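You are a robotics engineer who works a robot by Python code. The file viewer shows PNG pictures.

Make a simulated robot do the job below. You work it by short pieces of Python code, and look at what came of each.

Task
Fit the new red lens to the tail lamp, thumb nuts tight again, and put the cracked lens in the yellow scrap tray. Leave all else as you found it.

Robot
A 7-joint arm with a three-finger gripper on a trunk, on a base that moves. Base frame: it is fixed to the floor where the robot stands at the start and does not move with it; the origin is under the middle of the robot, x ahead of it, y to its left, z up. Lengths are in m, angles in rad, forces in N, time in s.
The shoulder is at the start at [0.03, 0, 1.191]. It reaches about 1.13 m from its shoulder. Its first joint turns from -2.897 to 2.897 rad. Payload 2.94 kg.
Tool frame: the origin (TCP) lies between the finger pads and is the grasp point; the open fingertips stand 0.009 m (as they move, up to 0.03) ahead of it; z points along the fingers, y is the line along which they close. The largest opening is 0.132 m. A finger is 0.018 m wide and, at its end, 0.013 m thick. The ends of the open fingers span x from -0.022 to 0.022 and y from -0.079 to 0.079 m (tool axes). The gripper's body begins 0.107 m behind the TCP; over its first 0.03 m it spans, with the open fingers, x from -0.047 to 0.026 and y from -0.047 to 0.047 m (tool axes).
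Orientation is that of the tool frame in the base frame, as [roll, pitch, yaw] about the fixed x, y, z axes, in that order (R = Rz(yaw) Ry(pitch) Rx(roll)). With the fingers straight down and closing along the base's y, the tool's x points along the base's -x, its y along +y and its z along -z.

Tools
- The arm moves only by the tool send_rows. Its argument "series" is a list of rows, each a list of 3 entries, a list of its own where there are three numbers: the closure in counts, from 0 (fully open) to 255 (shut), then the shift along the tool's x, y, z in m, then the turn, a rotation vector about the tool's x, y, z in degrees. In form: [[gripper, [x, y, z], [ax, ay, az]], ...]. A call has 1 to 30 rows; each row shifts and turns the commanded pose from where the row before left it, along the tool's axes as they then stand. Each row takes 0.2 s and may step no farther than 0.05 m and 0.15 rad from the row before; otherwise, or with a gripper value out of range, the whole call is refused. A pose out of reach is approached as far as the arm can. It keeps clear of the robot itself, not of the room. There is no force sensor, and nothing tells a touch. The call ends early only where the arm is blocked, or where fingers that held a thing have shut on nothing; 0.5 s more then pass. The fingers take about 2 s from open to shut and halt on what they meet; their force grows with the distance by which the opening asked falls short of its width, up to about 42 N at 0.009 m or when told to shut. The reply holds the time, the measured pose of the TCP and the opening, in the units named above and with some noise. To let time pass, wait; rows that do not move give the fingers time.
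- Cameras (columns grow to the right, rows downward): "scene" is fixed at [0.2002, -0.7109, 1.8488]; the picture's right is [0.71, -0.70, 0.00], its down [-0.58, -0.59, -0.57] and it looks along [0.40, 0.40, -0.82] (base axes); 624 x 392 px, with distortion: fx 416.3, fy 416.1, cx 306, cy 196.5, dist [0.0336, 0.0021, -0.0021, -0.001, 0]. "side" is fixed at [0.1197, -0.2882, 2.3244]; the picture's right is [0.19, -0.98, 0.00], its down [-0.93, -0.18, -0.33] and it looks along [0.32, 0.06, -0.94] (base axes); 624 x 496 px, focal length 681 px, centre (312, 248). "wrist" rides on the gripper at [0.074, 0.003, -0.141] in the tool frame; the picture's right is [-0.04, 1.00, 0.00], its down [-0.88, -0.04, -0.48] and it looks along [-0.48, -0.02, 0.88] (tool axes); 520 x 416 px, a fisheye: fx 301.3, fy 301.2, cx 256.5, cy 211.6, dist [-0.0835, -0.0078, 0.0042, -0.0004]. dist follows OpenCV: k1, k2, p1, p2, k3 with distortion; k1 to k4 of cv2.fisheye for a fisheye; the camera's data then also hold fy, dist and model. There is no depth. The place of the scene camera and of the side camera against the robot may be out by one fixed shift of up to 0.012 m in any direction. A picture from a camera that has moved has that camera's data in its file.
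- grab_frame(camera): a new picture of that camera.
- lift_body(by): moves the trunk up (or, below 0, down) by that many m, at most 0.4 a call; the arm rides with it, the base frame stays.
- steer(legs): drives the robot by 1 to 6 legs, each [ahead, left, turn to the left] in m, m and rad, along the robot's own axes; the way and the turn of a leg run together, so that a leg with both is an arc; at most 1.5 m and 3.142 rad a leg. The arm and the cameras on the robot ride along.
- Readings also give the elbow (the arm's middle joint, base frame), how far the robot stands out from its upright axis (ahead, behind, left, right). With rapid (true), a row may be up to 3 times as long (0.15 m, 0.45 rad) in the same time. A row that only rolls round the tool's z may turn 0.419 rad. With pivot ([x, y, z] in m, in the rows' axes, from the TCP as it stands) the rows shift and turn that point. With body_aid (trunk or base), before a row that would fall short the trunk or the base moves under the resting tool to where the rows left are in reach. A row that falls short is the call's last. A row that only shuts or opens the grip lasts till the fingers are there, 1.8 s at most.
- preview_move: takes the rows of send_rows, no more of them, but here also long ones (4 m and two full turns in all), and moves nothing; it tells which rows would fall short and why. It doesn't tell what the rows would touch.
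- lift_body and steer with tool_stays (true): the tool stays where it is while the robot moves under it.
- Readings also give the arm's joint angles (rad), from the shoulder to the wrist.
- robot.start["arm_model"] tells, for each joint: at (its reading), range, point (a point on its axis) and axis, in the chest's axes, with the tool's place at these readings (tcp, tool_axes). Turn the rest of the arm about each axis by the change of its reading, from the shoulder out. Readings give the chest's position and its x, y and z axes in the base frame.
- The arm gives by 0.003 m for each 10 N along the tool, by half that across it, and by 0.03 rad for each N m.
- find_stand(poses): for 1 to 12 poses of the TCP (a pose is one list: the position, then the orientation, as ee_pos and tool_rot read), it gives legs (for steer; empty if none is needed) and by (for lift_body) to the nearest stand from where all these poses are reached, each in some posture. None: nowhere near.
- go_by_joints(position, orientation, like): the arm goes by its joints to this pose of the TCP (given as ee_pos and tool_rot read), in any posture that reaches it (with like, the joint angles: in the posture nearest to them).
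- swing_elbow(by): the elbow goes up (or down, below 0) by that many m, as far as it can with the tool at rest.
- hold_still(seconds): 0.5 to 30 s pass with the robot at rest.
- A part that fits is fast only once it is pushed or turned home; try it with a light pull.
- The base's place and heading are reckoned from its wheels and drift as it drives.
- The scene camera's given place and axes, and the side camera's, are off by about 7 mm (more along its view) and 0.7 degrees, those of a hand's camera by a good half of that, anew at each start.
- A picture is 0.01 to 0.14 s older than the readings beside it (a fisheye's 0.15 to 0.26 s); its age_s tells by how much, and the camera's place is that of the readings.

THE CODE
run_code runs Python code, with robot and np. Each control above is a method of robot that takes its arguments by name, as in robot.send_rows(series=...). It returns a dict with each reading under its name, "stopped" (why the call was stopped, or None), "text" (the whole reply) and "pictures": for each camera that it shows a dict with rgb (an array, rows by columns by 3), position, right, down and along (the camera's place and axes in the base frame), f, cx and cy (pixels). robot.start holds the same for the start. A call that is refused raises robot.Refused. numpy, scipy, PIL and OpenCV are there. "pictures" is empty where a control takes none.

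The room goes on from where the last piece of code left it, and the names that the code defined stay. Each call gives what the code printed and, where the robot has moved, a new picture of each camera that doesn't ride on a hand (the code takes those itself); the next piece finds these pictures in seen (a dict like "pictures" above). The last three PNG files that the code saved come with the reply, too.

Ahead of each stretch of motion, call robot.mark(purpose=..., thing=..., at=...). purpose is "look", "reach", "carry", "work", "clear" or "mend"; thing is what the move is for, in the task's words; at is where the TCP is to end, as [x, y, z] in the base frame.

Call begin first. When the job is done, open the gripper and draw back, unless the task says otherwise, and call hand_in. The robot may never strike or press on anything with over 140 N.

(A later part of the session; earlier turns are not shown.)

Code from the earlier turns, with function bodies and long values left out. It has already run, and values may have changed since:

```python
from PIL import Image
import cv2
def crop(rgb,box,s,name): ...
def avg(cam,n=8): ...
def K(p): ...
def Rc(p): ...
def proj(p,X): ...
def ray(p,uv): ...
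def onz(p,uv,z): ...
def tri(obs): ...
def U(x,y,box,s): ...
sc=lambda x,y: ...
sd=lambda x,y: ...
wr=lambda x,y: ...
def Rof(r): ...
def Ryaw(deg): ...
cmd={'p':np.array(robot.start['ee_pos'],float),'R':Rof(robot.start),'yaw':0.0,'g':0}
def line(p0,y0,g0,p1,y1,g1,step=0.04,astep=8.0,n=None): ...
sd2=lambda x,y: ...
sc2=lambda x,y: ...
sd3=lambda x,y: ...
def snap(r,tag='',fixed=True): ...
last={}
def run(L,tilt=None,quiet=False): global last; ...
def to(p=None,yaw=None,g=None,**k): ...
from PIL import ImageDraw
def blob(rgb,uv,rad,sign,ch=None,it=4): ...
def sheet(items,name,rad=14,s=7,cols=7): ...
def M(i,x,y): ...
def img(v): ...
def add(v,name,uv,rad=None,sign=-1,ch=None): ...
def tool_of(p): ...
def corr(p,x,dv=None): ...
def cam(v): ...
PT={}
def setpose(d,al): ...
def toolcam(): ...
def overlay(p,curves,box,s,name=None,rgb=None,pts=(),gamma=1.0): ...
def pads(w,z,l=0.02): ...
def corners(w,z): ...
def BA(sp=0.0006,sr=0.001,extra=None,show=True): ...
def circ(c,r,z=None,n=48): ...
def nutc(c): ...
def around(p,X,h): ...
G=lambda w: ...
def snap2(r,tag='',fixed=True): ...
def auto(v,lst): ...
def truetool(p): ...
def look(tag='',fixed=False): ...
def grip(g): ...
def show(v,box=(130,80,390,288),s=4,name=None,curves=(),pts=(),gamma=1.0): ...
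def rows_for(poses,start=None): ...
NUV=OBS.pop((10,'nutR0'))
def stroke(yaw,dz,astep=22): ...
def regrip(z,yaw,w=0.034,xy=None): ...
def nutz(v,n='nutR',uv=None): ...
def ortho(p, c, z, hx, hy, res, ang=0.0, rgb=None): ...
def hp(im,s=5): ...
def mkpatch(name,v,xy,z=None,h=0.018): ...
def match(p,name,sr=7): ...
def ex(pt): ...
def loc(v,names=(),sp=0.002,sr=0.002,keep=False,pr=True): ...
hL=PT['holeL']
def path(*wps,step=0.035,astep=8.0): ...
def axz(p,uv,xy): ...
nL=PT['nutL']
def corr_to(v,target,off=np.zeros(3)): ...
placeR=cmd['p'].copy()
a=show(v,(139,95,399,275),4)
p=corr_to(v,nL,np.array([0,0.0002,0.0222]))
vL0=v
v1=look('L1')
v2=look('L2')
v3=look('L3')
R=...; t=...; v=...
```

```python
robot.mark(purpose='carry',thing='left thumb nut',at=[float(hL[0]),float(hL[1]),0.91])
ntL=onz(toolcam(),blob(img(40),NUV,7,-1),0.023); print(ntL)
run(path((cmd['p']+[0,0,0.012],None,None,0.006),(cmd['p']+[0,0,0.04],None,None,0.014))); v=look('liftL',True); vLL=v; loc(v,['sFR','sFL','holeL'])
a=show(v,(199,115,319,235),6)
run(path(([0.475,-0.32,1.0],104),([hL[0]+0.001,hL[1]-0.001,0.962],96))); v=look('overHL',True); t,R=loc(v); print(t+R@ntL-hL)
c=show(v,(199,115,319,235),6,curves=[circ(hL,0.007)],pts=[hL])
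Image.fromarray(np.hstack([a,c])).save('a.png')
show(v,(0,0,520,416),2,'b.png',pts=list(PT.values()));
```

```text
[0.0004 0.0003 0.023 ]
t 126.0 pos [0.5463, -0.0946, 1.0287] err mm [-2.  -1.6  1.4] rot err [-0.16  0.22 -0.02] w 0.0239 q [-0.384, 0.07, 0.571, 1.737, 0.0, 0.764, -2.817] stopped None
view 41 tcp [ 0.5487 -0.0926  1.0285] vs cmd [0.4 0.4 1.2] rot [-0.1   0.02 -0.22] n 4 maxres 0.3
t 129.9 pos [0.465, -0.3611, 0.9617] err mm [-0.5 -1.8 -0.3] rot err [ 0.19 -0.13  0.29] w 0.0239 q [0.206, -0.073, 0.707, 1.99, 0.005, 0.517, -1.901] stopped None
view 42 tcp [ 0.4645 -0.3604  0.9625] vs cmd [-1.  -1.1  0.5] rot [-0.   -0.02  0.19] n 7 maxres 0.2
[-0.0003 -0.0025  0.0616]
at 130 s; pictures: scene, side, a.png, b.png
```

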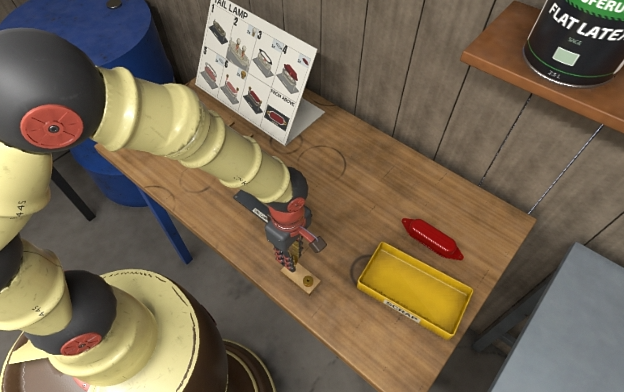

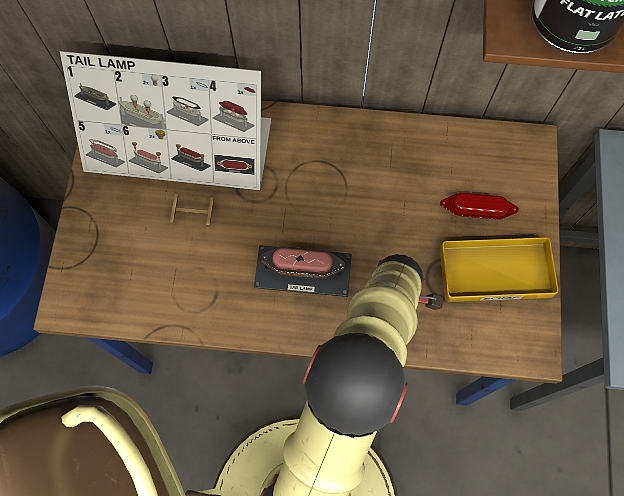

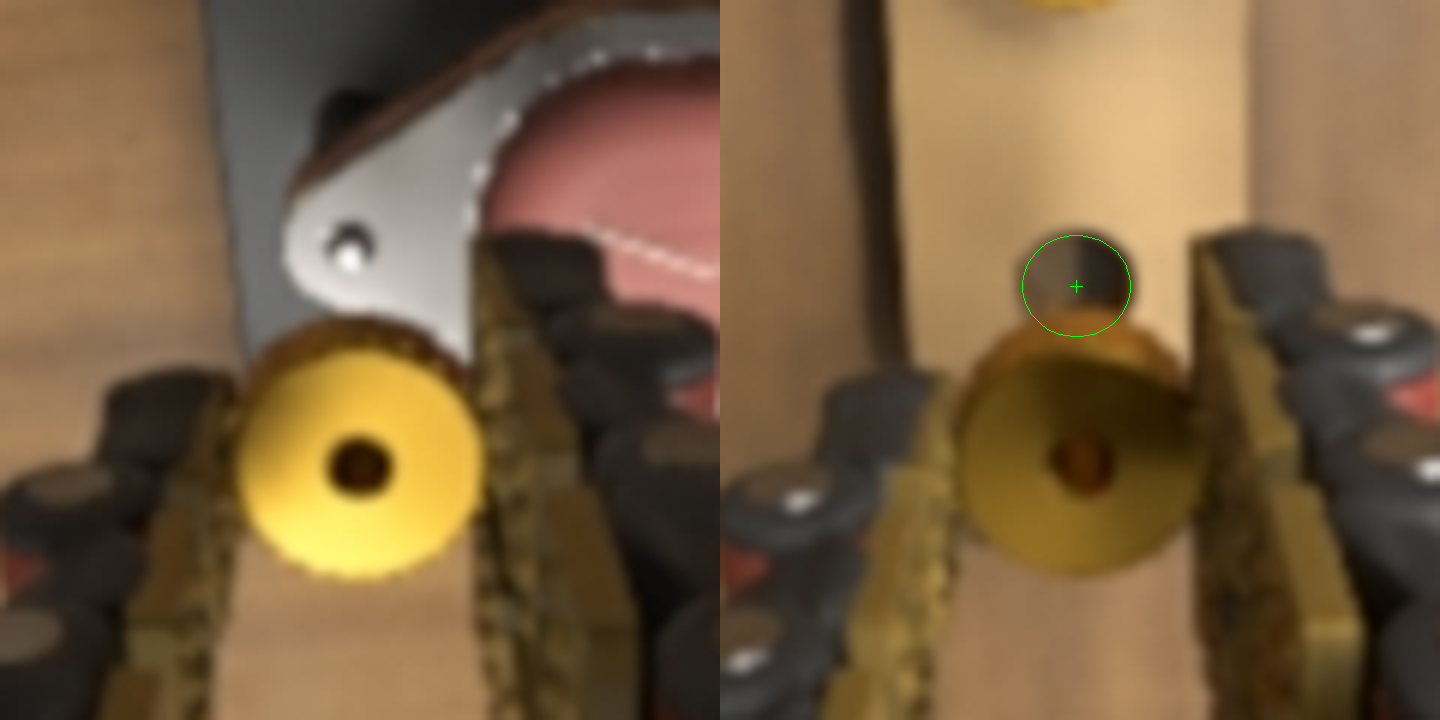

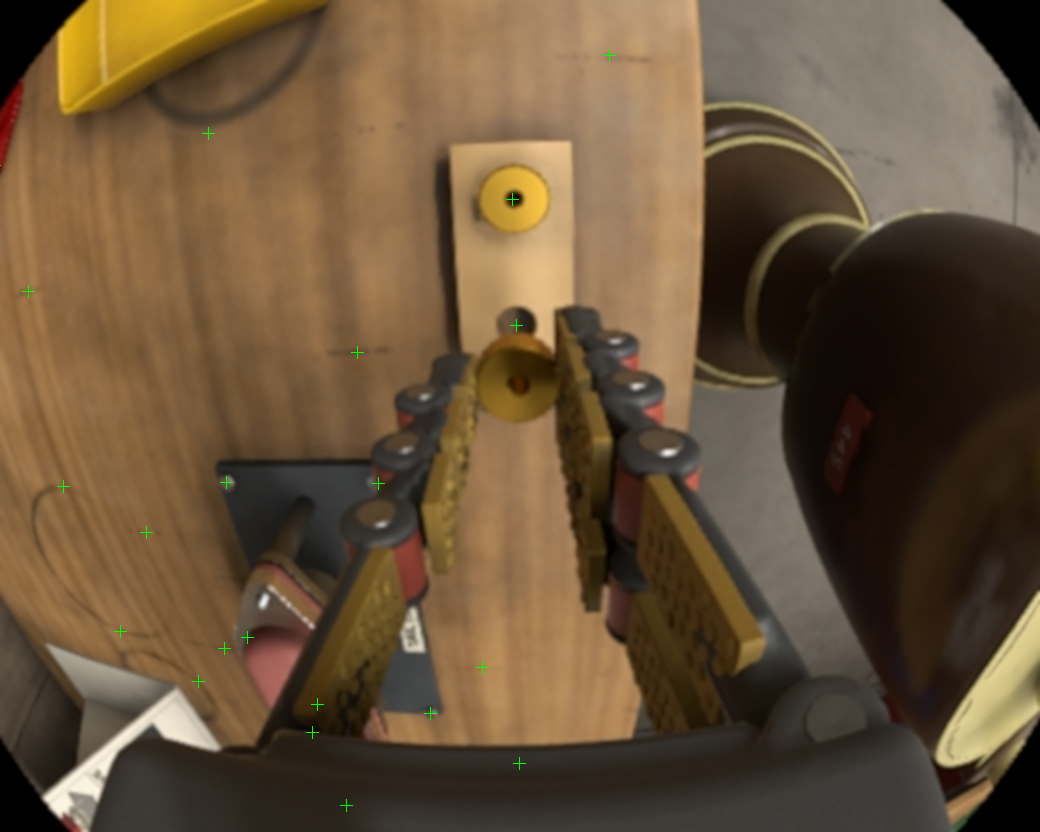

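```python
hL2=onz(cam(42),U(357,283.5,(199,115),6),hL[2]); print(hL2-hL)
p=corr_to(42,[hL2[0],hL2[1],0.906],ntL)
run(path((p,None,None,0.012))); v=look('hL2'); t,R=loc(v); print(t+R@ntL-hL2)
e=(t+R@ntL-hL2)[:2]
if np.linalg.norm(e)<0.002:
    p=corr_to(v,[hL2[0],hL2[1],0.888],ntL); p[:2]=(p[:2]*0.7+cmd['p'][:2]*0.3); p1=p.copy(); p1[2]=cmd['p'][2]-0.002
    run(path((p1,),(p,None,None,0.004))); v=look('hL3'); t,R=loc(v); print(t+R@ntL-hL2)
show(v,(0,0,520,416),2,'b.png',pts=list(PT.values()));
```

```text
[-0.     -0.0004  0.    ]
t 131.6 pos [0.4649, -0.3588, 0.9291] err mm [-0.9 -1.6  0.6] rot err [ 0.19 -0.13  0.29] w 0.0239 q [0.199, -0.023, 0.75, 1.97, 0.007, 0.44, -1.895] stopped None
view 43 tcp [ 0.4645 -0.3574  0.9292] vs cmd [-1.3 -0.2  0.7] rot [ 0.03 -0.02  0.15] n 5 maxres 0.0
[-0.0003  0.0009  0.0284]
t 133.9 pos [0.4654, -0.3577, 0.9114] err mm [-0.6  0.1  1.1] rot err [ 0.19 -0.13  0.29] w 0.0239 q [0.199, 0.007, 0.771, 1.957, 0.007, 0.401, -1.895] stopped None
view 44 tcp [ 0.4644 -0.3575  0.912 ] vs cmd [-1.5  0.4  1.7] rot [ 0.02 -0.02  0.13] n 4 maxres 0.3
[-0.0003  0.0009  0.0111]
at 134 s; pictures: scene, side, b.png
```

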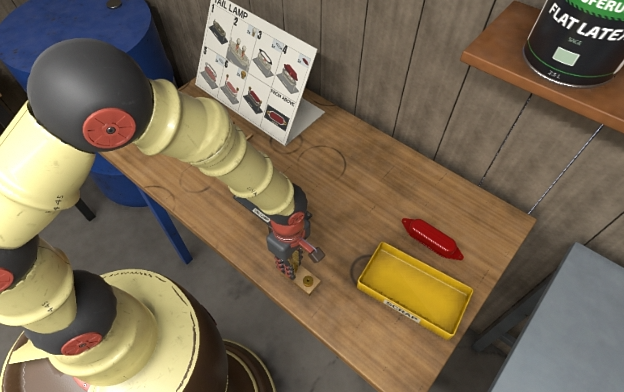

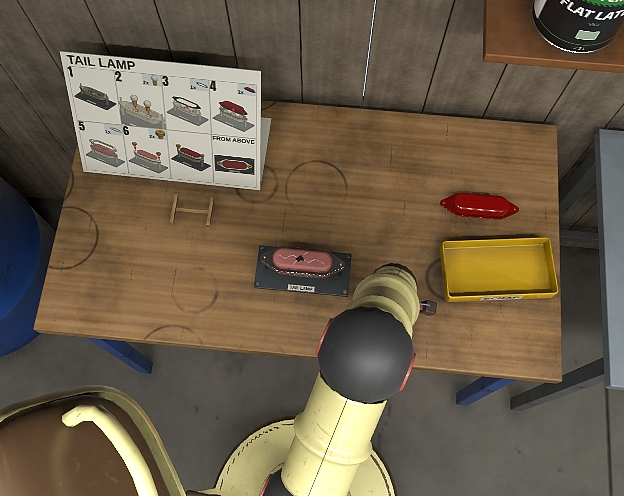

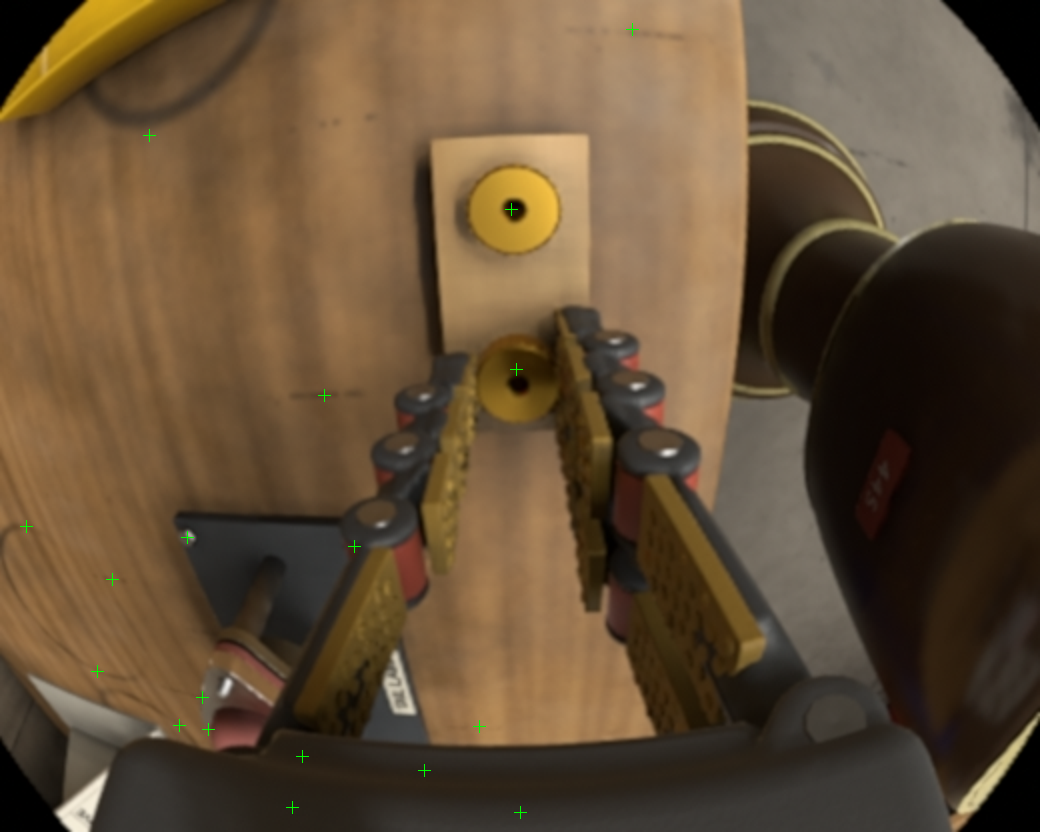

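```python
placeL=cmd['p'].copy()
BA(extra=ex,sp=0.001,sr=0.0015,show=False)
nR=PT['nutR'].copy(); nL=PT['nutL'].copy(); print(nR,nL,np.linalg.norm(nR-nL),PT['tA'],PT['crack'])
C=(nR+nL)/2; ua=(nL-nR); ua[2]=0; ua/=np.linalg.norm(ua); wa=np.array([ua[1],-ua[0],0]); ANG=np.arctan2(wa[1],wa[0]); print(C,np.degrees(ANG))
print(np.mean([PT[k] for k in('sFR','sFL','sNR','sNL')],0))
for i in (24,25,26,27,41,42,43,44): loc(i,['crack'] if i in(24,25,26,27) else [],pr=True)
def grid(im,res,stepm=0.01):
    im=Image.fromarray(im); D=ImageDraw.Draw(im); cx=(im.width-1)/2; cy=(im.height-1)/2; s=stepm/res
    for i in range(-30,31):
        for j in range(-30,31):
            x,y=cx+i*s,cy+j*s; k=4 if (i%5==0 and j%5==0) else 1; D.line([x-k,y,x+k,y],fill=(0,255,0)); D.line([x,y-k,x,y+k],fill=(0,255,0))
    return np.array(im)
gam=lambda im,g=0.7:(255*(im/255.)**g).astype(np.uint8)
T=[grid(gam(ortho(cam(i),C,0.935,0.045,0.1,0.00025,ANG)),0.00025) for i in (4,11,33,34,32,41)]
Image.fromarray(np.vstack([np.hstack(T[i:i+2]) for i in (0,2,4)])).save('a.png')
def vert(p,w,z0=0.895,z1=0.96,h=0.1,res=0.000125):
    Z,B=np.meshgrid(np.arange(z1,z0-1e-9,-res),np.arange(h,-h-1e-9,-res),indexing='ij')
    X=C[None]*[1,1,0]+w*wa+B.reshape(-1,1)*ua+Z.reshape(-1,1)*[0,0,1]
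    uv=proj(p,X).reshape(Z.shape+(2,)).astype(np.float32); im=Image.fromarray(gam(cv2.remap(p['rgb'],uv[...,0],uv[...,1],cv2.INTER_CUBIC))); D=ImageDraw.Draw(im)
    for z in np.arange(0.9,0.96,0.005):
        y=(z1-z)/res
        for x in (500,800,1100): D.line([x-10,y,x+10,y],fill=(0,255,0))
        D.text((815,y-5),'%.3f'%z,fill=(0,255,0))
    return np.array(im)
Image.fromarray(np.vstack([vert(cam(i),-0.031) for i in (25,26,33)])).save('b.png')
```

```text
cost 71.09128383547137 n 294 w [ 0.0003 -0.0017  0.0037 -0.0024  0.0068 -0.    ] [0.0002 0.0003 0.0007 0.0009 0.001  0.0015] fingers [0.1322 0.0089 0.0602 0.028 ] [0.0004 0.0005 0.0003 0.0008]
[ 0.565  -0.2558  0.9591] [ 0.549  -0.0924  0.9591] 0.16422255906730673 [ 0.6589 -0.1077  0.8582] [ 0.5563 -0.1688  0.9495]
[ 0.557  -0.1741  0.9591] 5.588574310826383
[ 0.557  -0.1741  0.8699]
view 24 tcp [ 0.5655 -0.2558  1.0241] vs cmd [ 0.3 -0.7  1.6] rot [-0.04  0.05 -0.29] n 8 maxres 0.2
view 25 tcp [ 0.4681 -0.4077  0.962 ] vs cmd [-1.1  0.4  2. ] rot [ 0.19  0.04 -0.28] n 4 maxres 0.2
view 26 tcp [ 0.4709 -0.4093  0.9243] vs cmd [ 0.1  0.2 -2. ] rot [ 0.06  0.09 -0.13] n 2 maxres 0.1
view 27 tcp [ 0.4691 -0.4099  0.9108] vs cmd [-0.9  0.1  2.2] rot [ 0.16  0.02 -0.26] n 2 maxres 0.1
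view 41 tcp [ 0.5478 -0.0939  1.0276] vs cmd [-0.5 -0.8  0.3] rot [-0.07  0.02 -0.04] n 1 maxres 0.0
view 42 tcp [ 0.4646 -0.3607  0.9624] vs cmd [-0.9 -1.4  0.4] rot [-0.02 -0.01  0.24] n 7 maxres 0.2
view 43 tcp [ 0.4646 -0.3576  0.9291] vs cmd [-1.2 -0.4  0.6] rot [ 0.02 -0.01  0.19] n 5 maxres 0.1
view 44 tcp [ 0.4646 -0.3576  0.9118] vs cmd [-1.4  0.3  1.5] rot [ 0.01 -0.02  0.17] n 4 maxres 0.3
at 134 s; pictures: a.png, b.png
```

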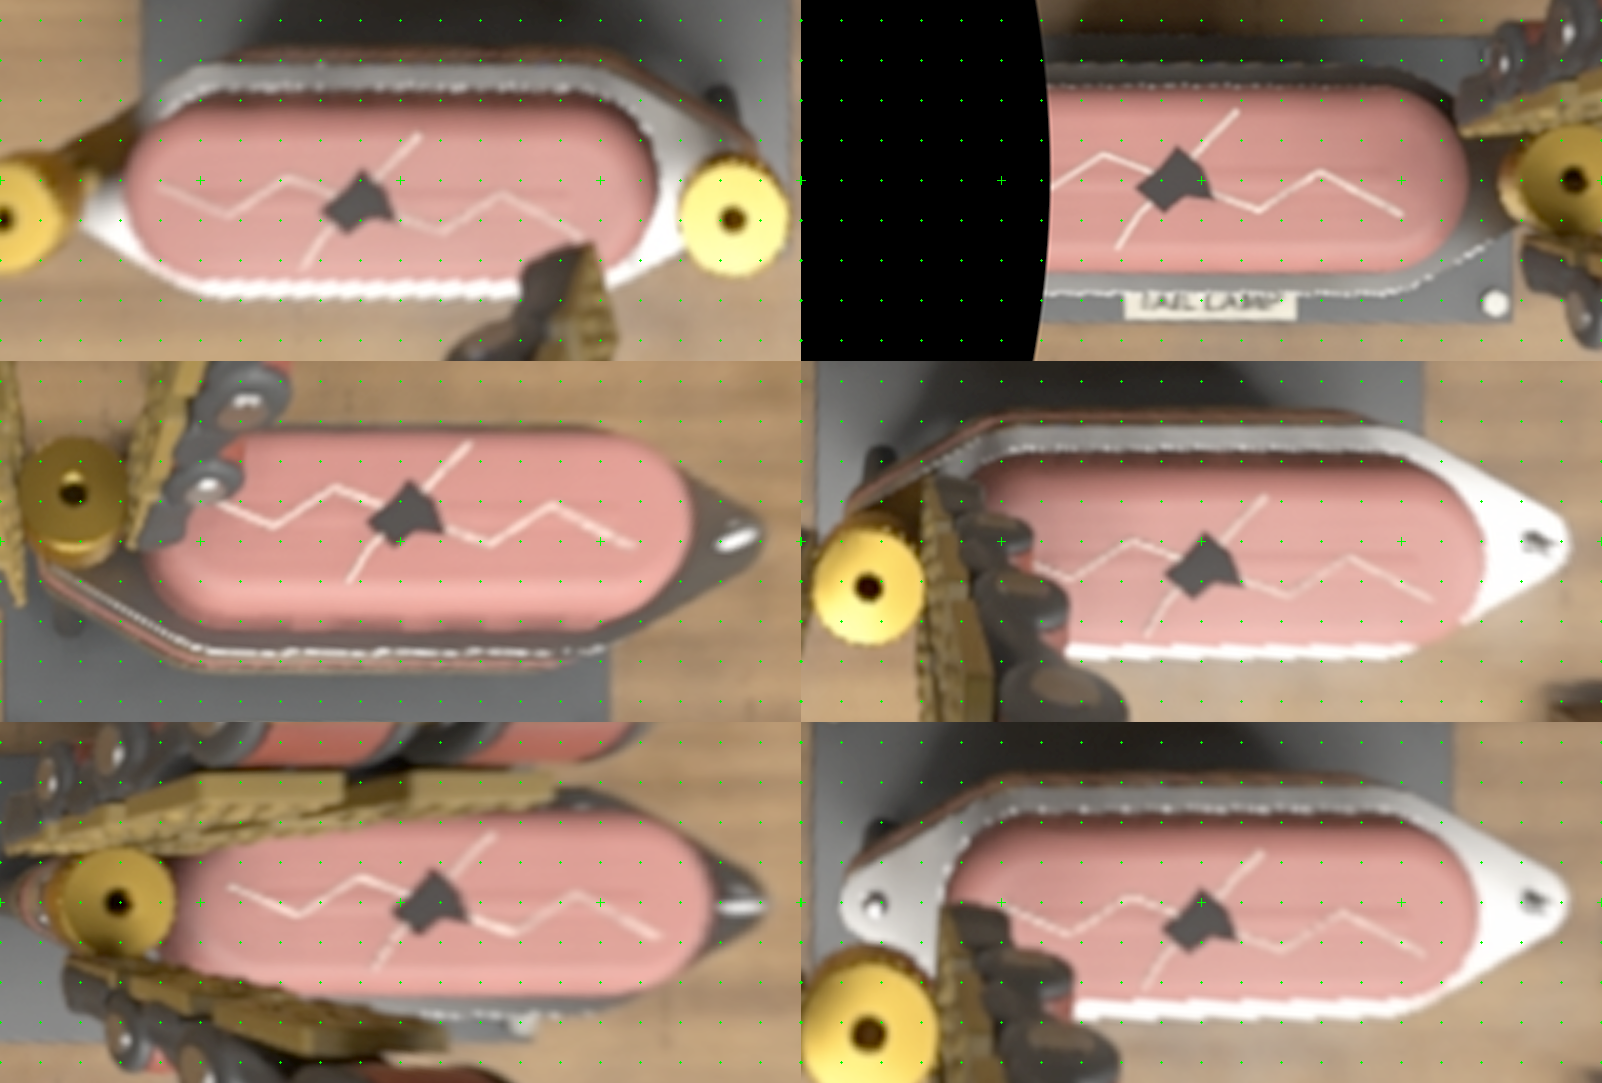

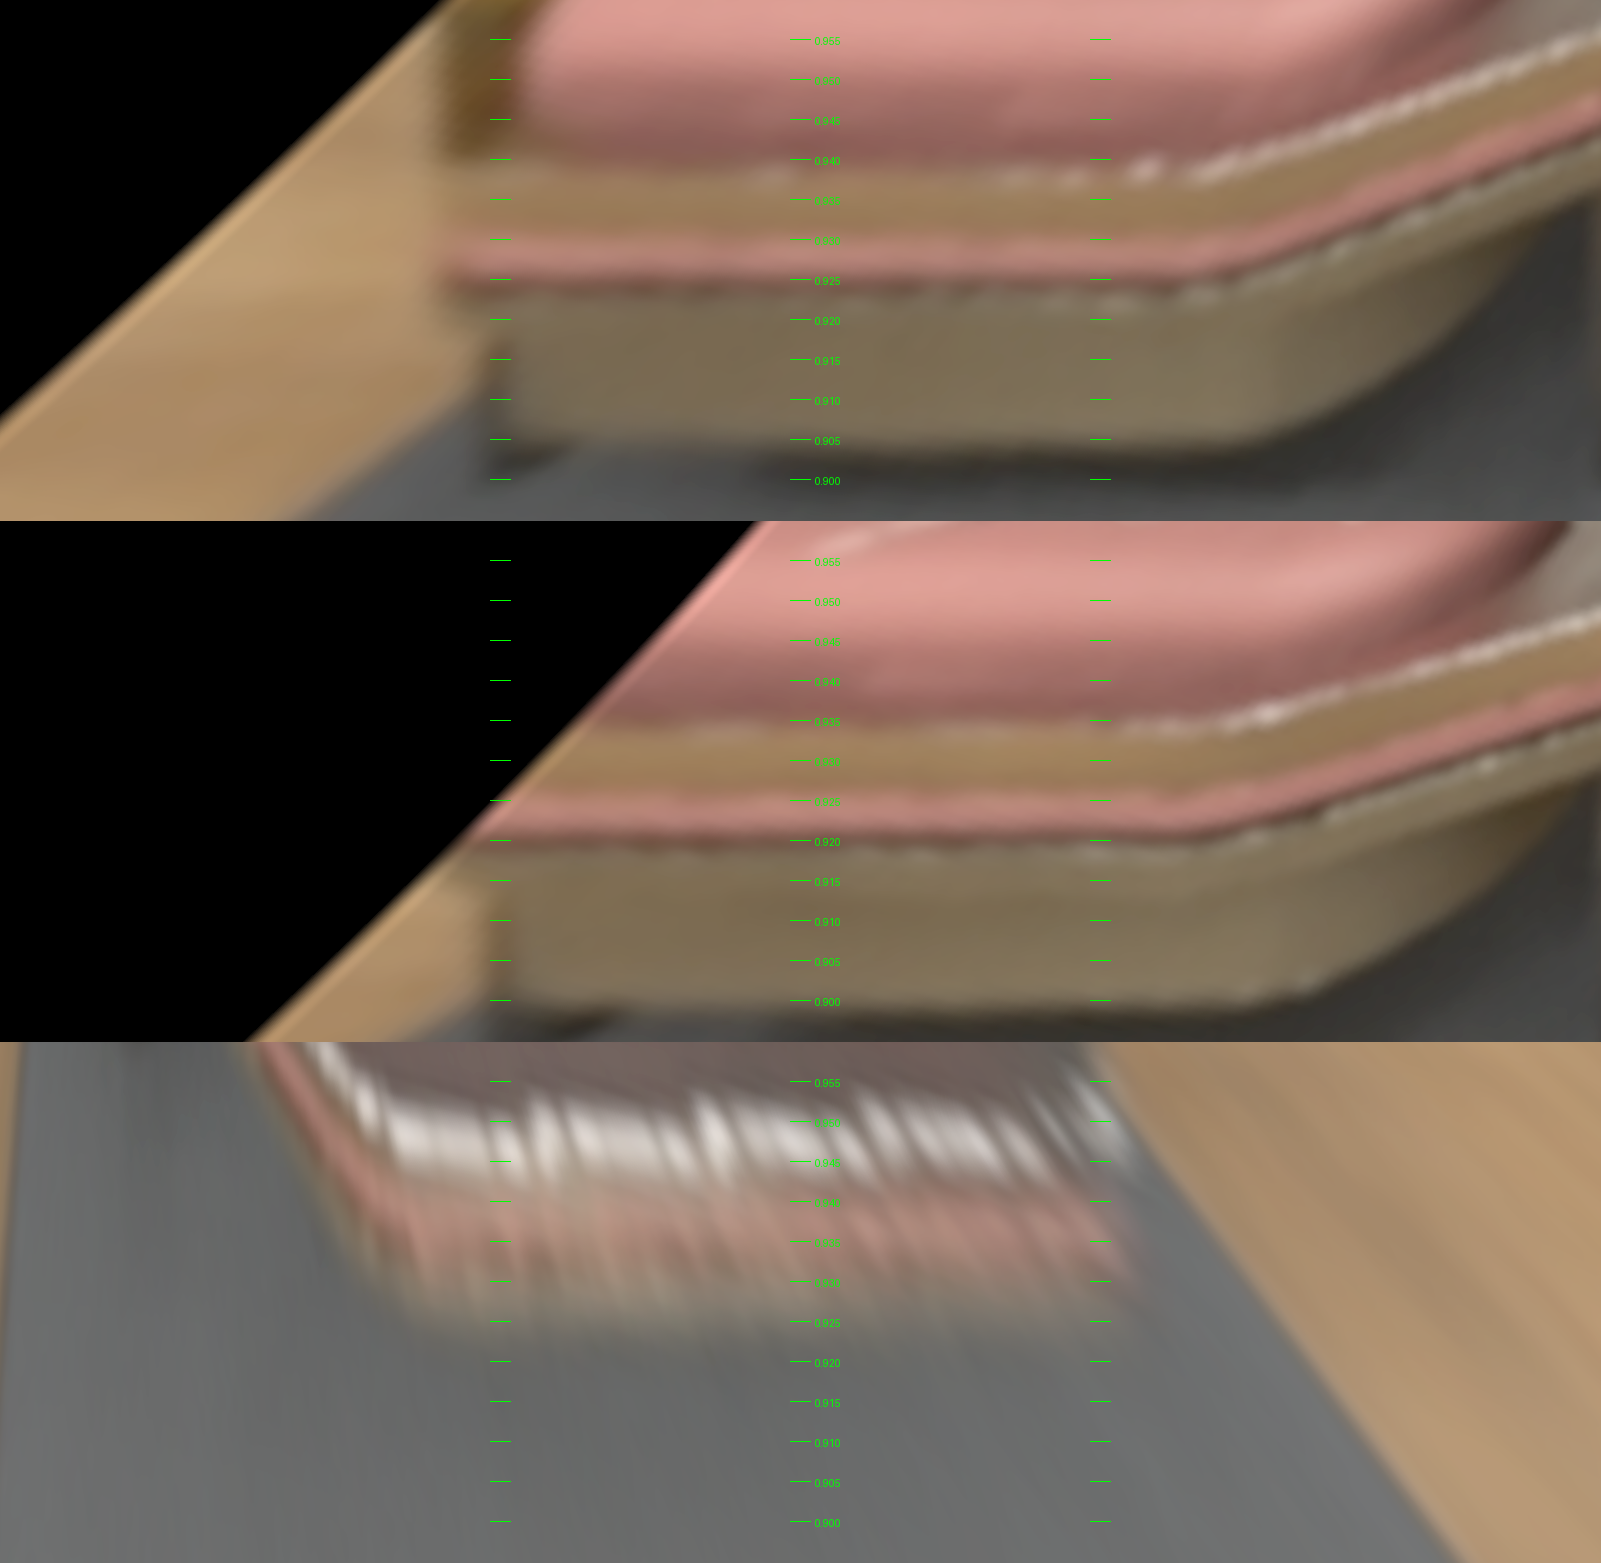

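```python
loc(41,['sFR','sFL','holeL','crack']); loc(40,['sFR','sFL','holeL','crack'])
Hc=np.array([0.635,0.07,0])
T=[grid(gam(ortho(cam(i),Hc,0.868,0.07,0.07,0.00025,ANG)),0.00025) for i in (33,34,41,4,'side','scene')]
Image.fromarray(np.vstack([np.hstack(T[:3]),np.hstack(T[3:])])).save('a.png')
for nm,a,b in [('card BR',U(670,1022,(190,0),7),U(1050,748,(50,40),5)),('card TR',U(890,346,(190,0),7),U(1055,157,(50,40),5)),('card BL',U(35,595,(190,0),7),U(170,658,(50,40),5)),
  ('tray FL',sc2(258,291),sd2(138,428)),('tray FR',sc2(897,630),sd2(775,406)),('tray NR',sc2(752,948),sd2(828,735)),('tray NL',sc2(90,566),sd2(170,762))]:
    print(nm,tri([(cam('scene'),a),(cam('side'),b)]))
print(PT['lensL'],PT['lensR'])
```

```text
view 41 tcp [ 0.548  -0.0932  1.0281] vs cmd [-0.3 -0.2  0.8] rot [-0.16  0.08 -0.17] n 5 maxres 0.3
view 40 tcp [ 0.5477 -0.0941  0.9885] vs cmd [-0.6 -1.1  1.2] rot [-0.15  0.08 -0.14] n 5 maxres 0.2
card BR (array([ 0.7329, -0.0368,  0.8651]), [array([-0.2,  0.1]), array([ 0.1, -0.3])])
card TR (array([ 0.8763, -0.0271,  1.1301]), [array([ 0.1, -0.1]), array([-0.1,  0.1])])
card BL (array([0.6936, 0.3755, 0.8755]), [array([ 0.2, -0.1]), array([-0.1,  0.3])])
tray FL (array([ 0.6719, -0.4671,  0.9003]), [array([ 0.1, -0.1]), array([-0.1,  0.2])])
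tray FR (array([ 0.7256, -0.6969,  0.8995]), [array([ 0.2, -0.1]), array([-0.1,  0.2])])
tray NR (array([ 0.6013, -0.7241,  0.9048]), [array([ 0.1, -0. ]), array([-0. ,  0.1])])
tray NL (array([ 0.5494, -0.4953,  0.8992]), [array([-0.3,  0.2]), array([ 0.2, -0.4])])
[ 0.7806 -0.4611  0.8634] [ 0.797  -0.6242  0.8634]
at 134 s; pictures: a.png
```

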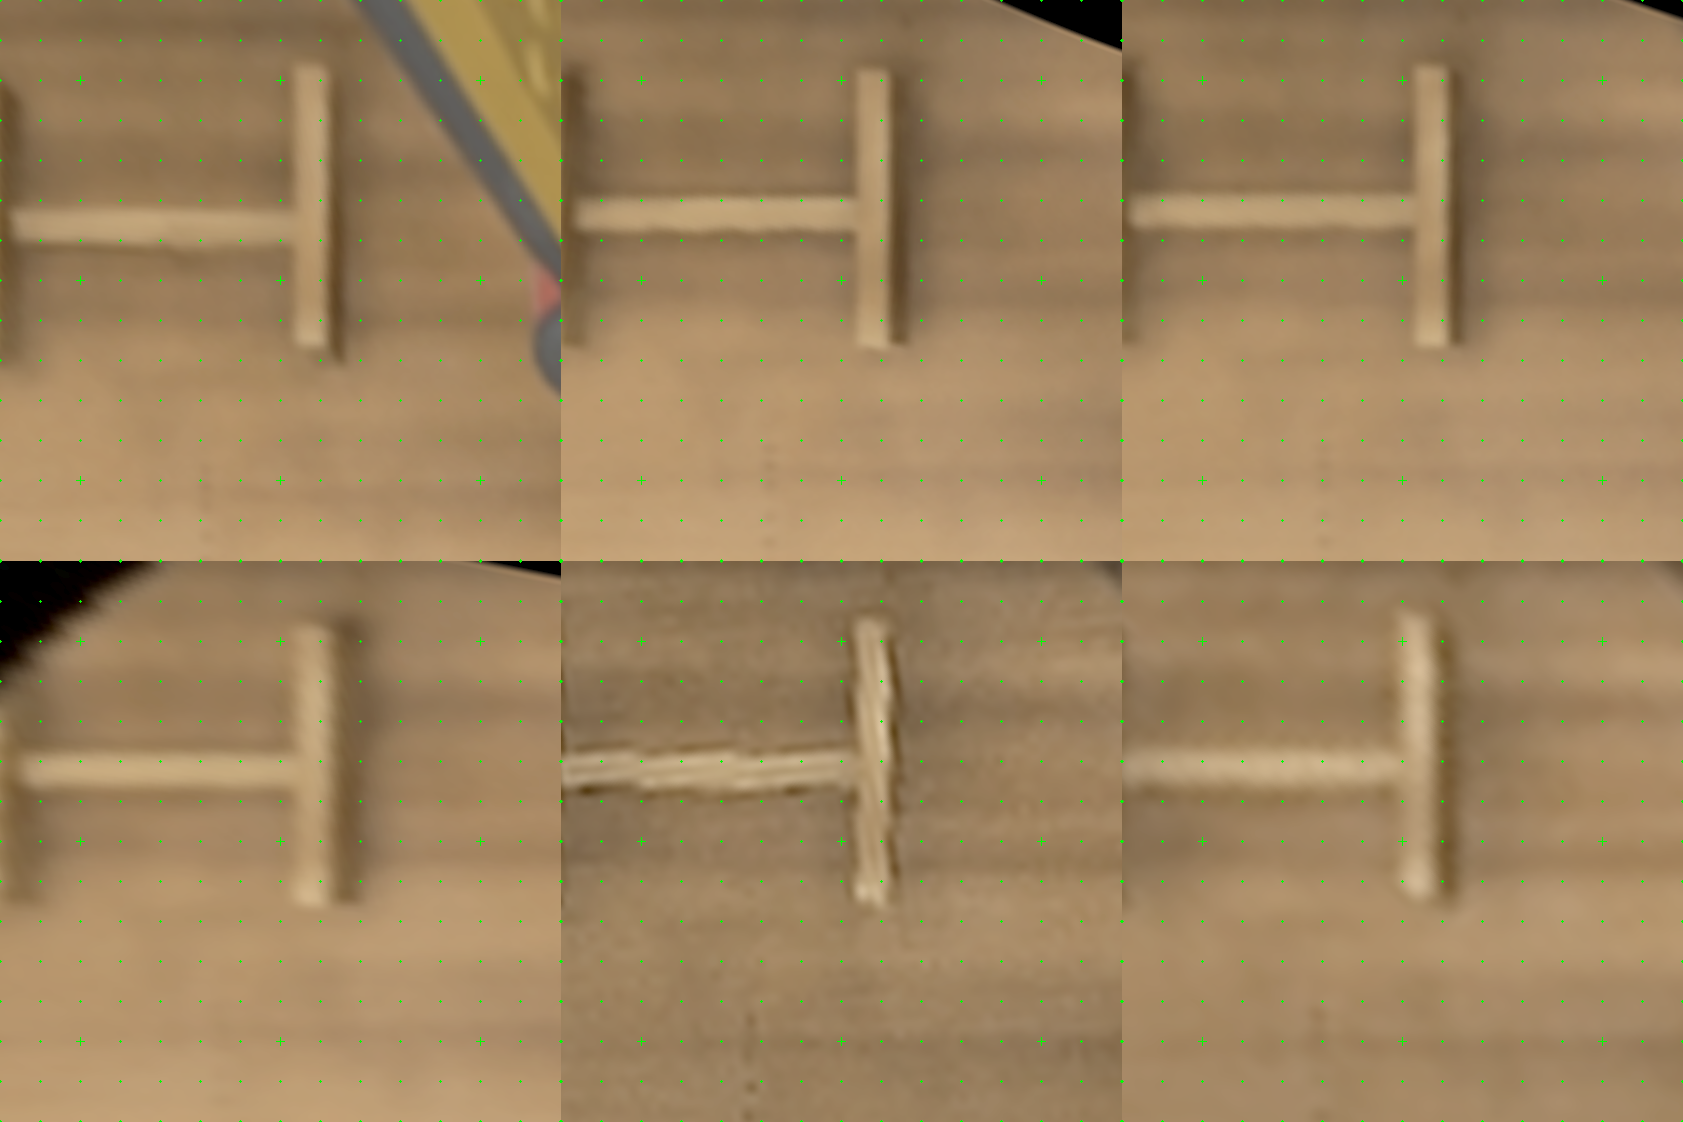

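```python
HC=Hc+0.0185*wa+0.032*ua; YL=90+np.degrees(ANG)
robot.mark(purpose='clear',thing='left thumb nut',at=[float(placeL[0]),float(placeL[1]),0.95])
run([(cmd['p'].copy(),cmd['yaw'],G(0.038))]+path((cmd['p']+[0,0,0.04],None,G(0.038),0.02)))
vleftL=snap2(last,'leftL',False)
robot.mark(purpose='reach',thing='bezel of the tail lamp',at=[float(C[0]),float(C[1]),0.957])
run(path(([0.49,-0.32,1.0],YL,G(0.076)),([C[0]-0.001,C[1]-0.02,1.005],),([C[0]-0.0005,C[1],0.985],))); v=look('aboveBez',True); vB0=v; t,R=loc(v,['sFR','sNR','crack']); print(R.T@(C-t))
show(v,(0,0,520,416),3,'b.png',pts=list(PT.values()));
```

```text
t 136.1 pos [0.4667, -0.3557, 0.9504] err mm [0.7 2.1 0.1] rot err [0.05 0.04 0.  ] w 0.0377 q [0.192, -0.054, 0.721, 1.981, 0.003, 0.492, -1.88] stopped None
t 138.3 pos [0.5553, -0.1734, 0.9871] err mm [-1.2  0.7  2.1] rot err [-0.05 -0.1  -0.21] w 0.0754 q [-0.225, 0.082, 0.621, 1.772, -0.003, 0.66, -1.447] stopped None
view 46 tcp [ 0.5567 -0.1735  0.9875] vs cmd [0.2 0.6 2.5] rot [-0.12  0.12 -0.24] n 6 maxres 0.6
[ 0.0006 -0.0003  0.0284]
at 139 s; pictures: scene, side, b.png
```

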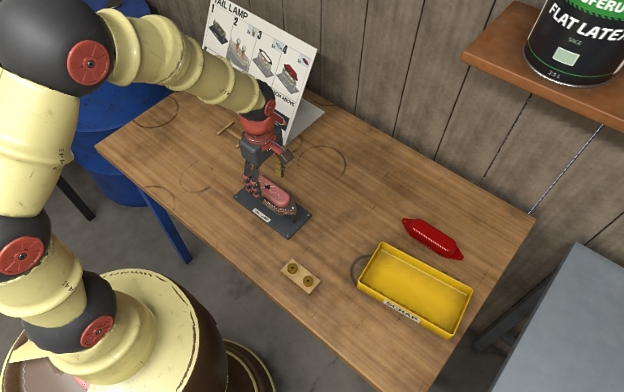

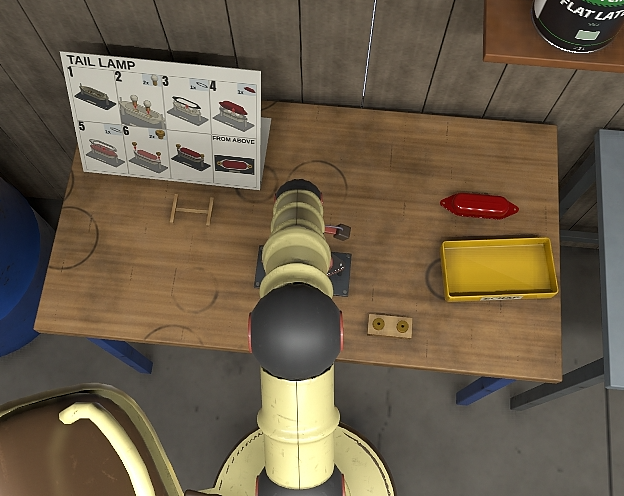

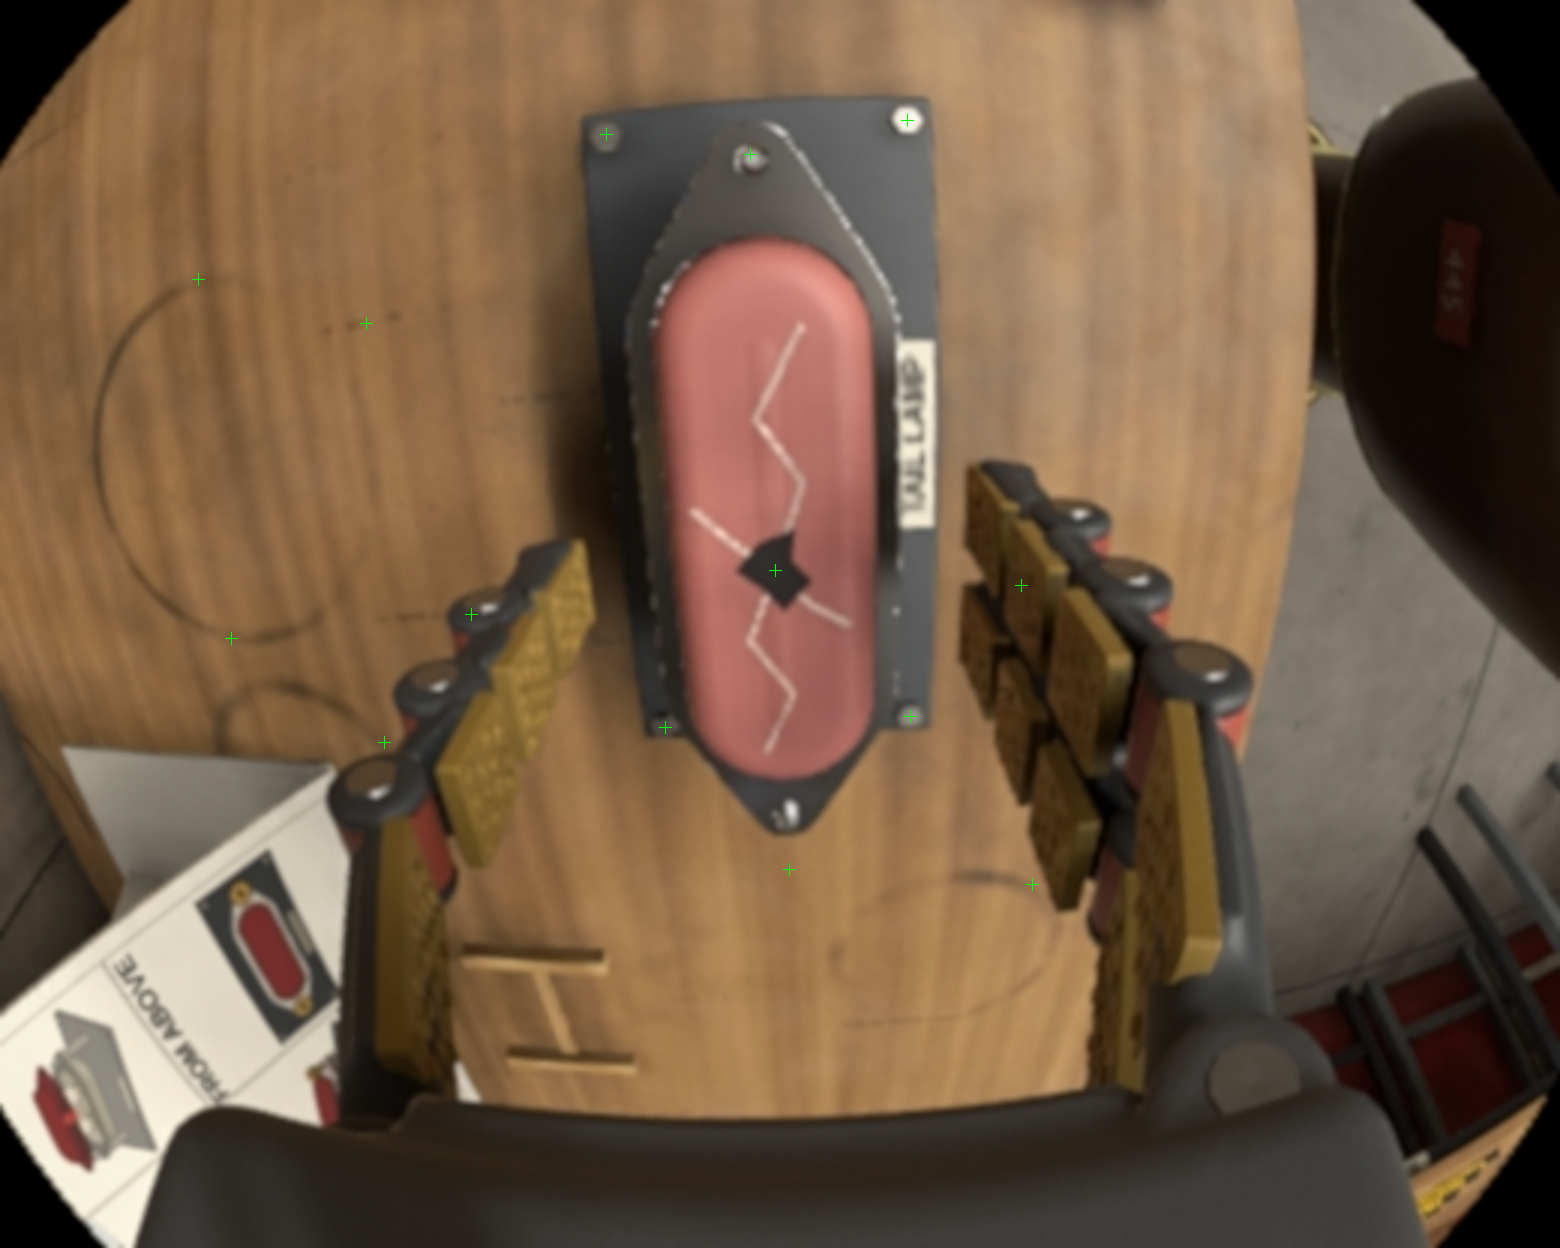

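```python
LMS=['sFR','sNR','sNL']
loc(vB0,LMS+['crack'])
p=corr_to(vB0,[C[0],C[1],0.9578]); 
run(path((p,YL+0.2,None,0.008))); v=look('atBez'); t,R=loc(v,LMS+['crack']); print(R.T@(C-t)); vB1=v
p=corr_to(v,[C[0],C[1],0.9574]); print(p-cmd['p'])
L=[(p,cmd['yaw'],cmd['g'])] if np.linalg.norm(p-cmd['p'])>0.0006 else []
run(L+[(p if L else cmd['p'].copy(),cmd['yaw'],G(0.052))]); v=look('gripBez'); t,R=loc(v,LMS+['crack']); print(R.T@(C-t)); vB2=v
show(v,(0,0,520,416),3,'b.png',pts=list(PT.values()));
```

```text
view 46 tcp [ 0.5567 -0.1734  0.9872] vs cmd [0.2 0.7 2.2] rot [-0.15  0.08 -0.25] n 7 maxres 0.6
t 140.7 pos [0.5555, -0.1733, 0.9581] err mm [-1.3  1.5  2.5] rot err [-0.06  0.03  0.16] w 0.0754 q [-0.223, 0.122, 0.651, 1.763, -0.003, 0.602, -1.457] stopped None
view 47 tcp [ 0.556  -0.1744  0.9575] vs cmd [-0.8  0.4  1.9] rot [-0.36  0.01  0.03] n 7 maxres 1.2
[-0.0002 -0.001  -0.0016]
[ 0.001   0.0003 -0.0001]
t 142.5 pos [0.5574, -0.1741, 0.9573] err mm [-0.4  0.4  1.8] rot err [-0.19  0.13  0.16] w 0.0577 q [-0.222, 0.126, 0.649, 1.759, -0.005, 0.606, -1.456] stopped None
view 48 tcp [ 0.5572 -0.1748  0.9571] vs cmd [-0.6 -0.3  1.7] rot [-0.35  0.16  0.02] n 7 maxres 0.5
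[-0.0007  0.0001 -0.002 ]
at 143 s; pictures: scene, side, b.png
```

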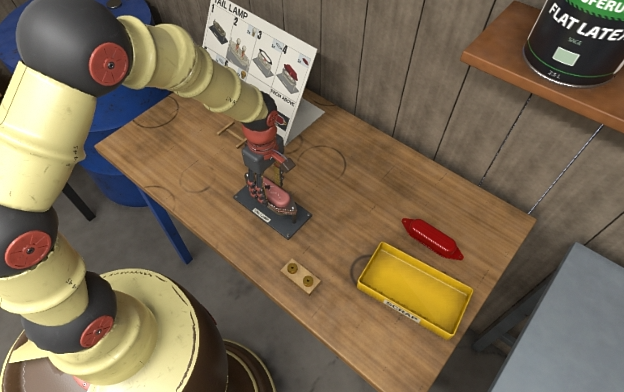

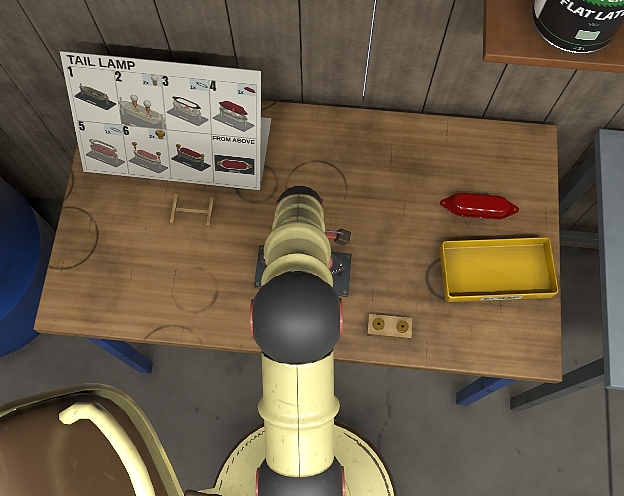

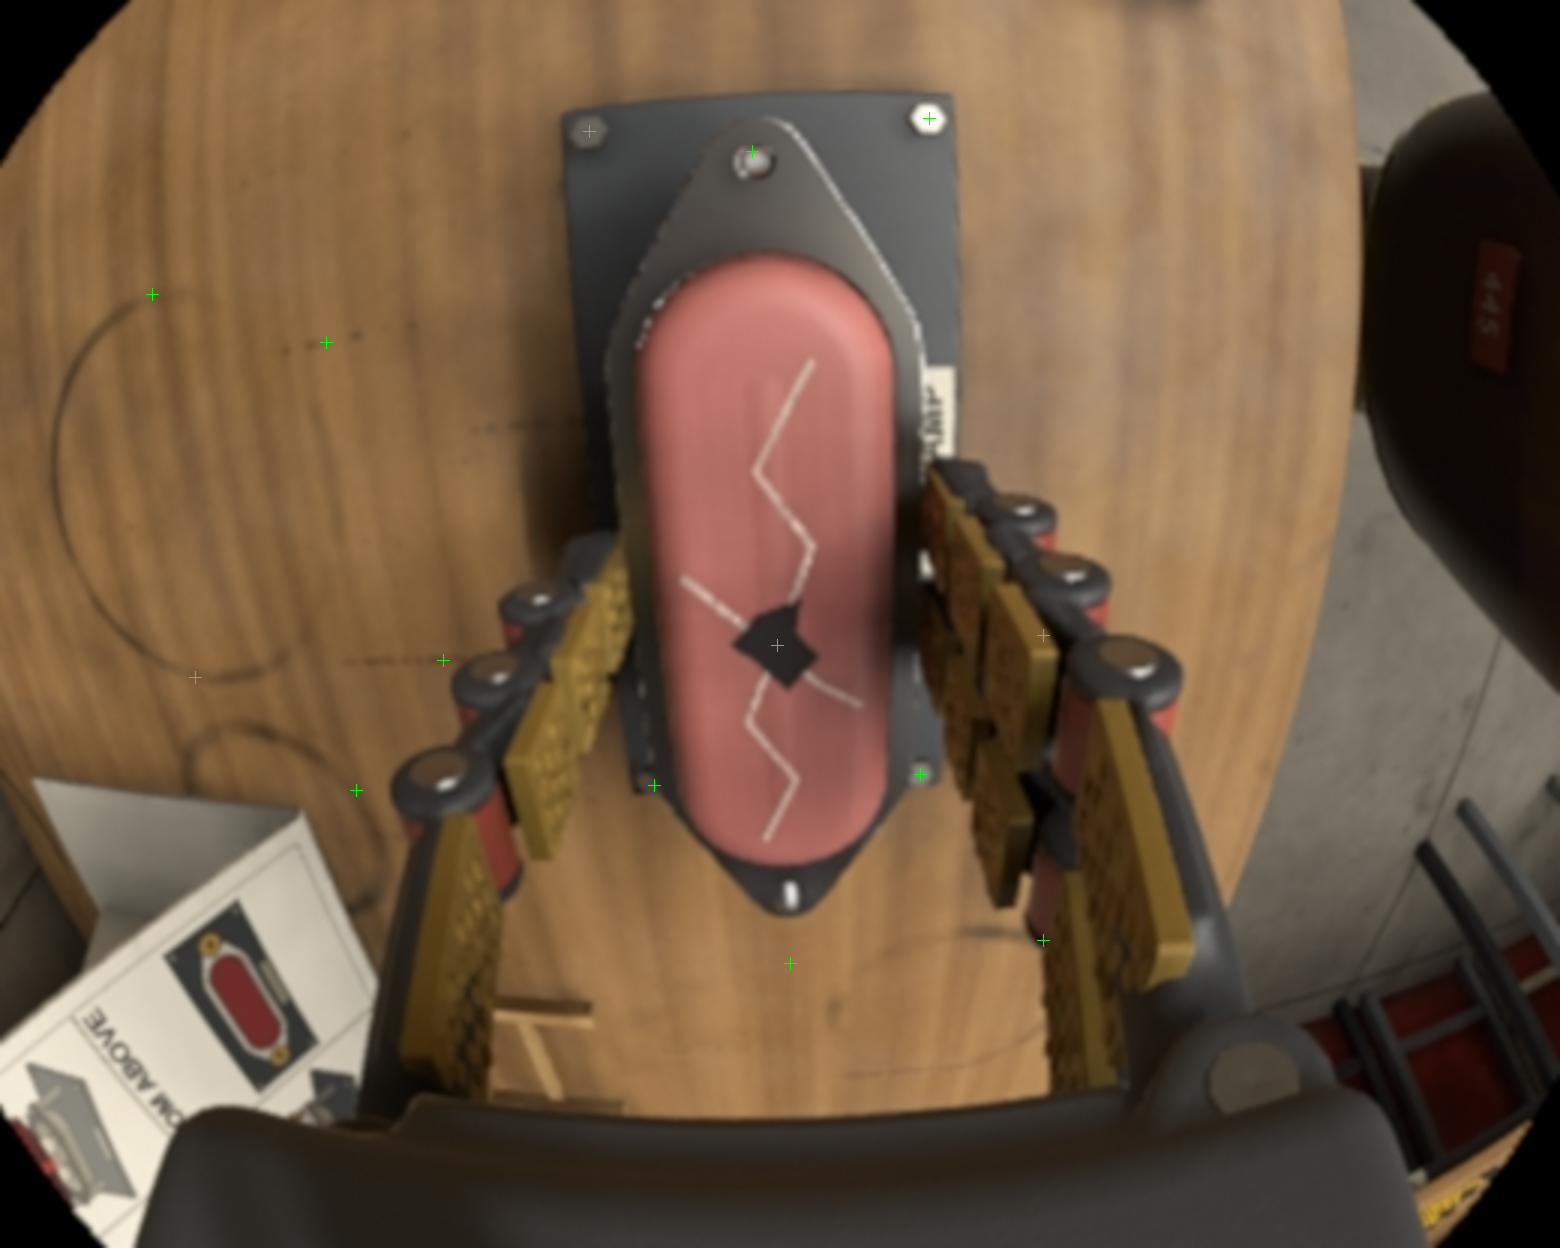

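```python
robot.mark(purpose='carry',thing='bezel of the tail lamp',at=[float(HC[0]),float(HC[1]),0.897])
pB=cmd['p'].copy(); yB=cmd['yaw']
run(path((pB+[0,0,0.016],None,None,0.003))); v=look('bezUp1'); t,R=loc(v,LMS); vB3=v
u=proj(cam(v),PT['crack'])[0]; print(blob(img(v),u,18,-1)-u)
show(v,(0,0,520,416),3,'b.png',pts=list(PT.values()));
```

```text
t 144.7 pos [0.5581, -0.176, 0.9735] err mm [ 0.3 -1.5  2. ] rot err [-0.19  0.13  0.16] w 0.0577 q [-0.22, 0.105, 0.635, 1.765, -0.005, 0.635, -1.459] stopped None
view 49 tcp [ 0.5577 -0.1758  0.9724] vs cmd [-0.1 -1.3  0.9] rot [-0.18  0.04 -0.  ] n 6 maxres 0.9
[ 0.5872 -0.8657]
at 145 s; pictures: scene, side, b.png
```

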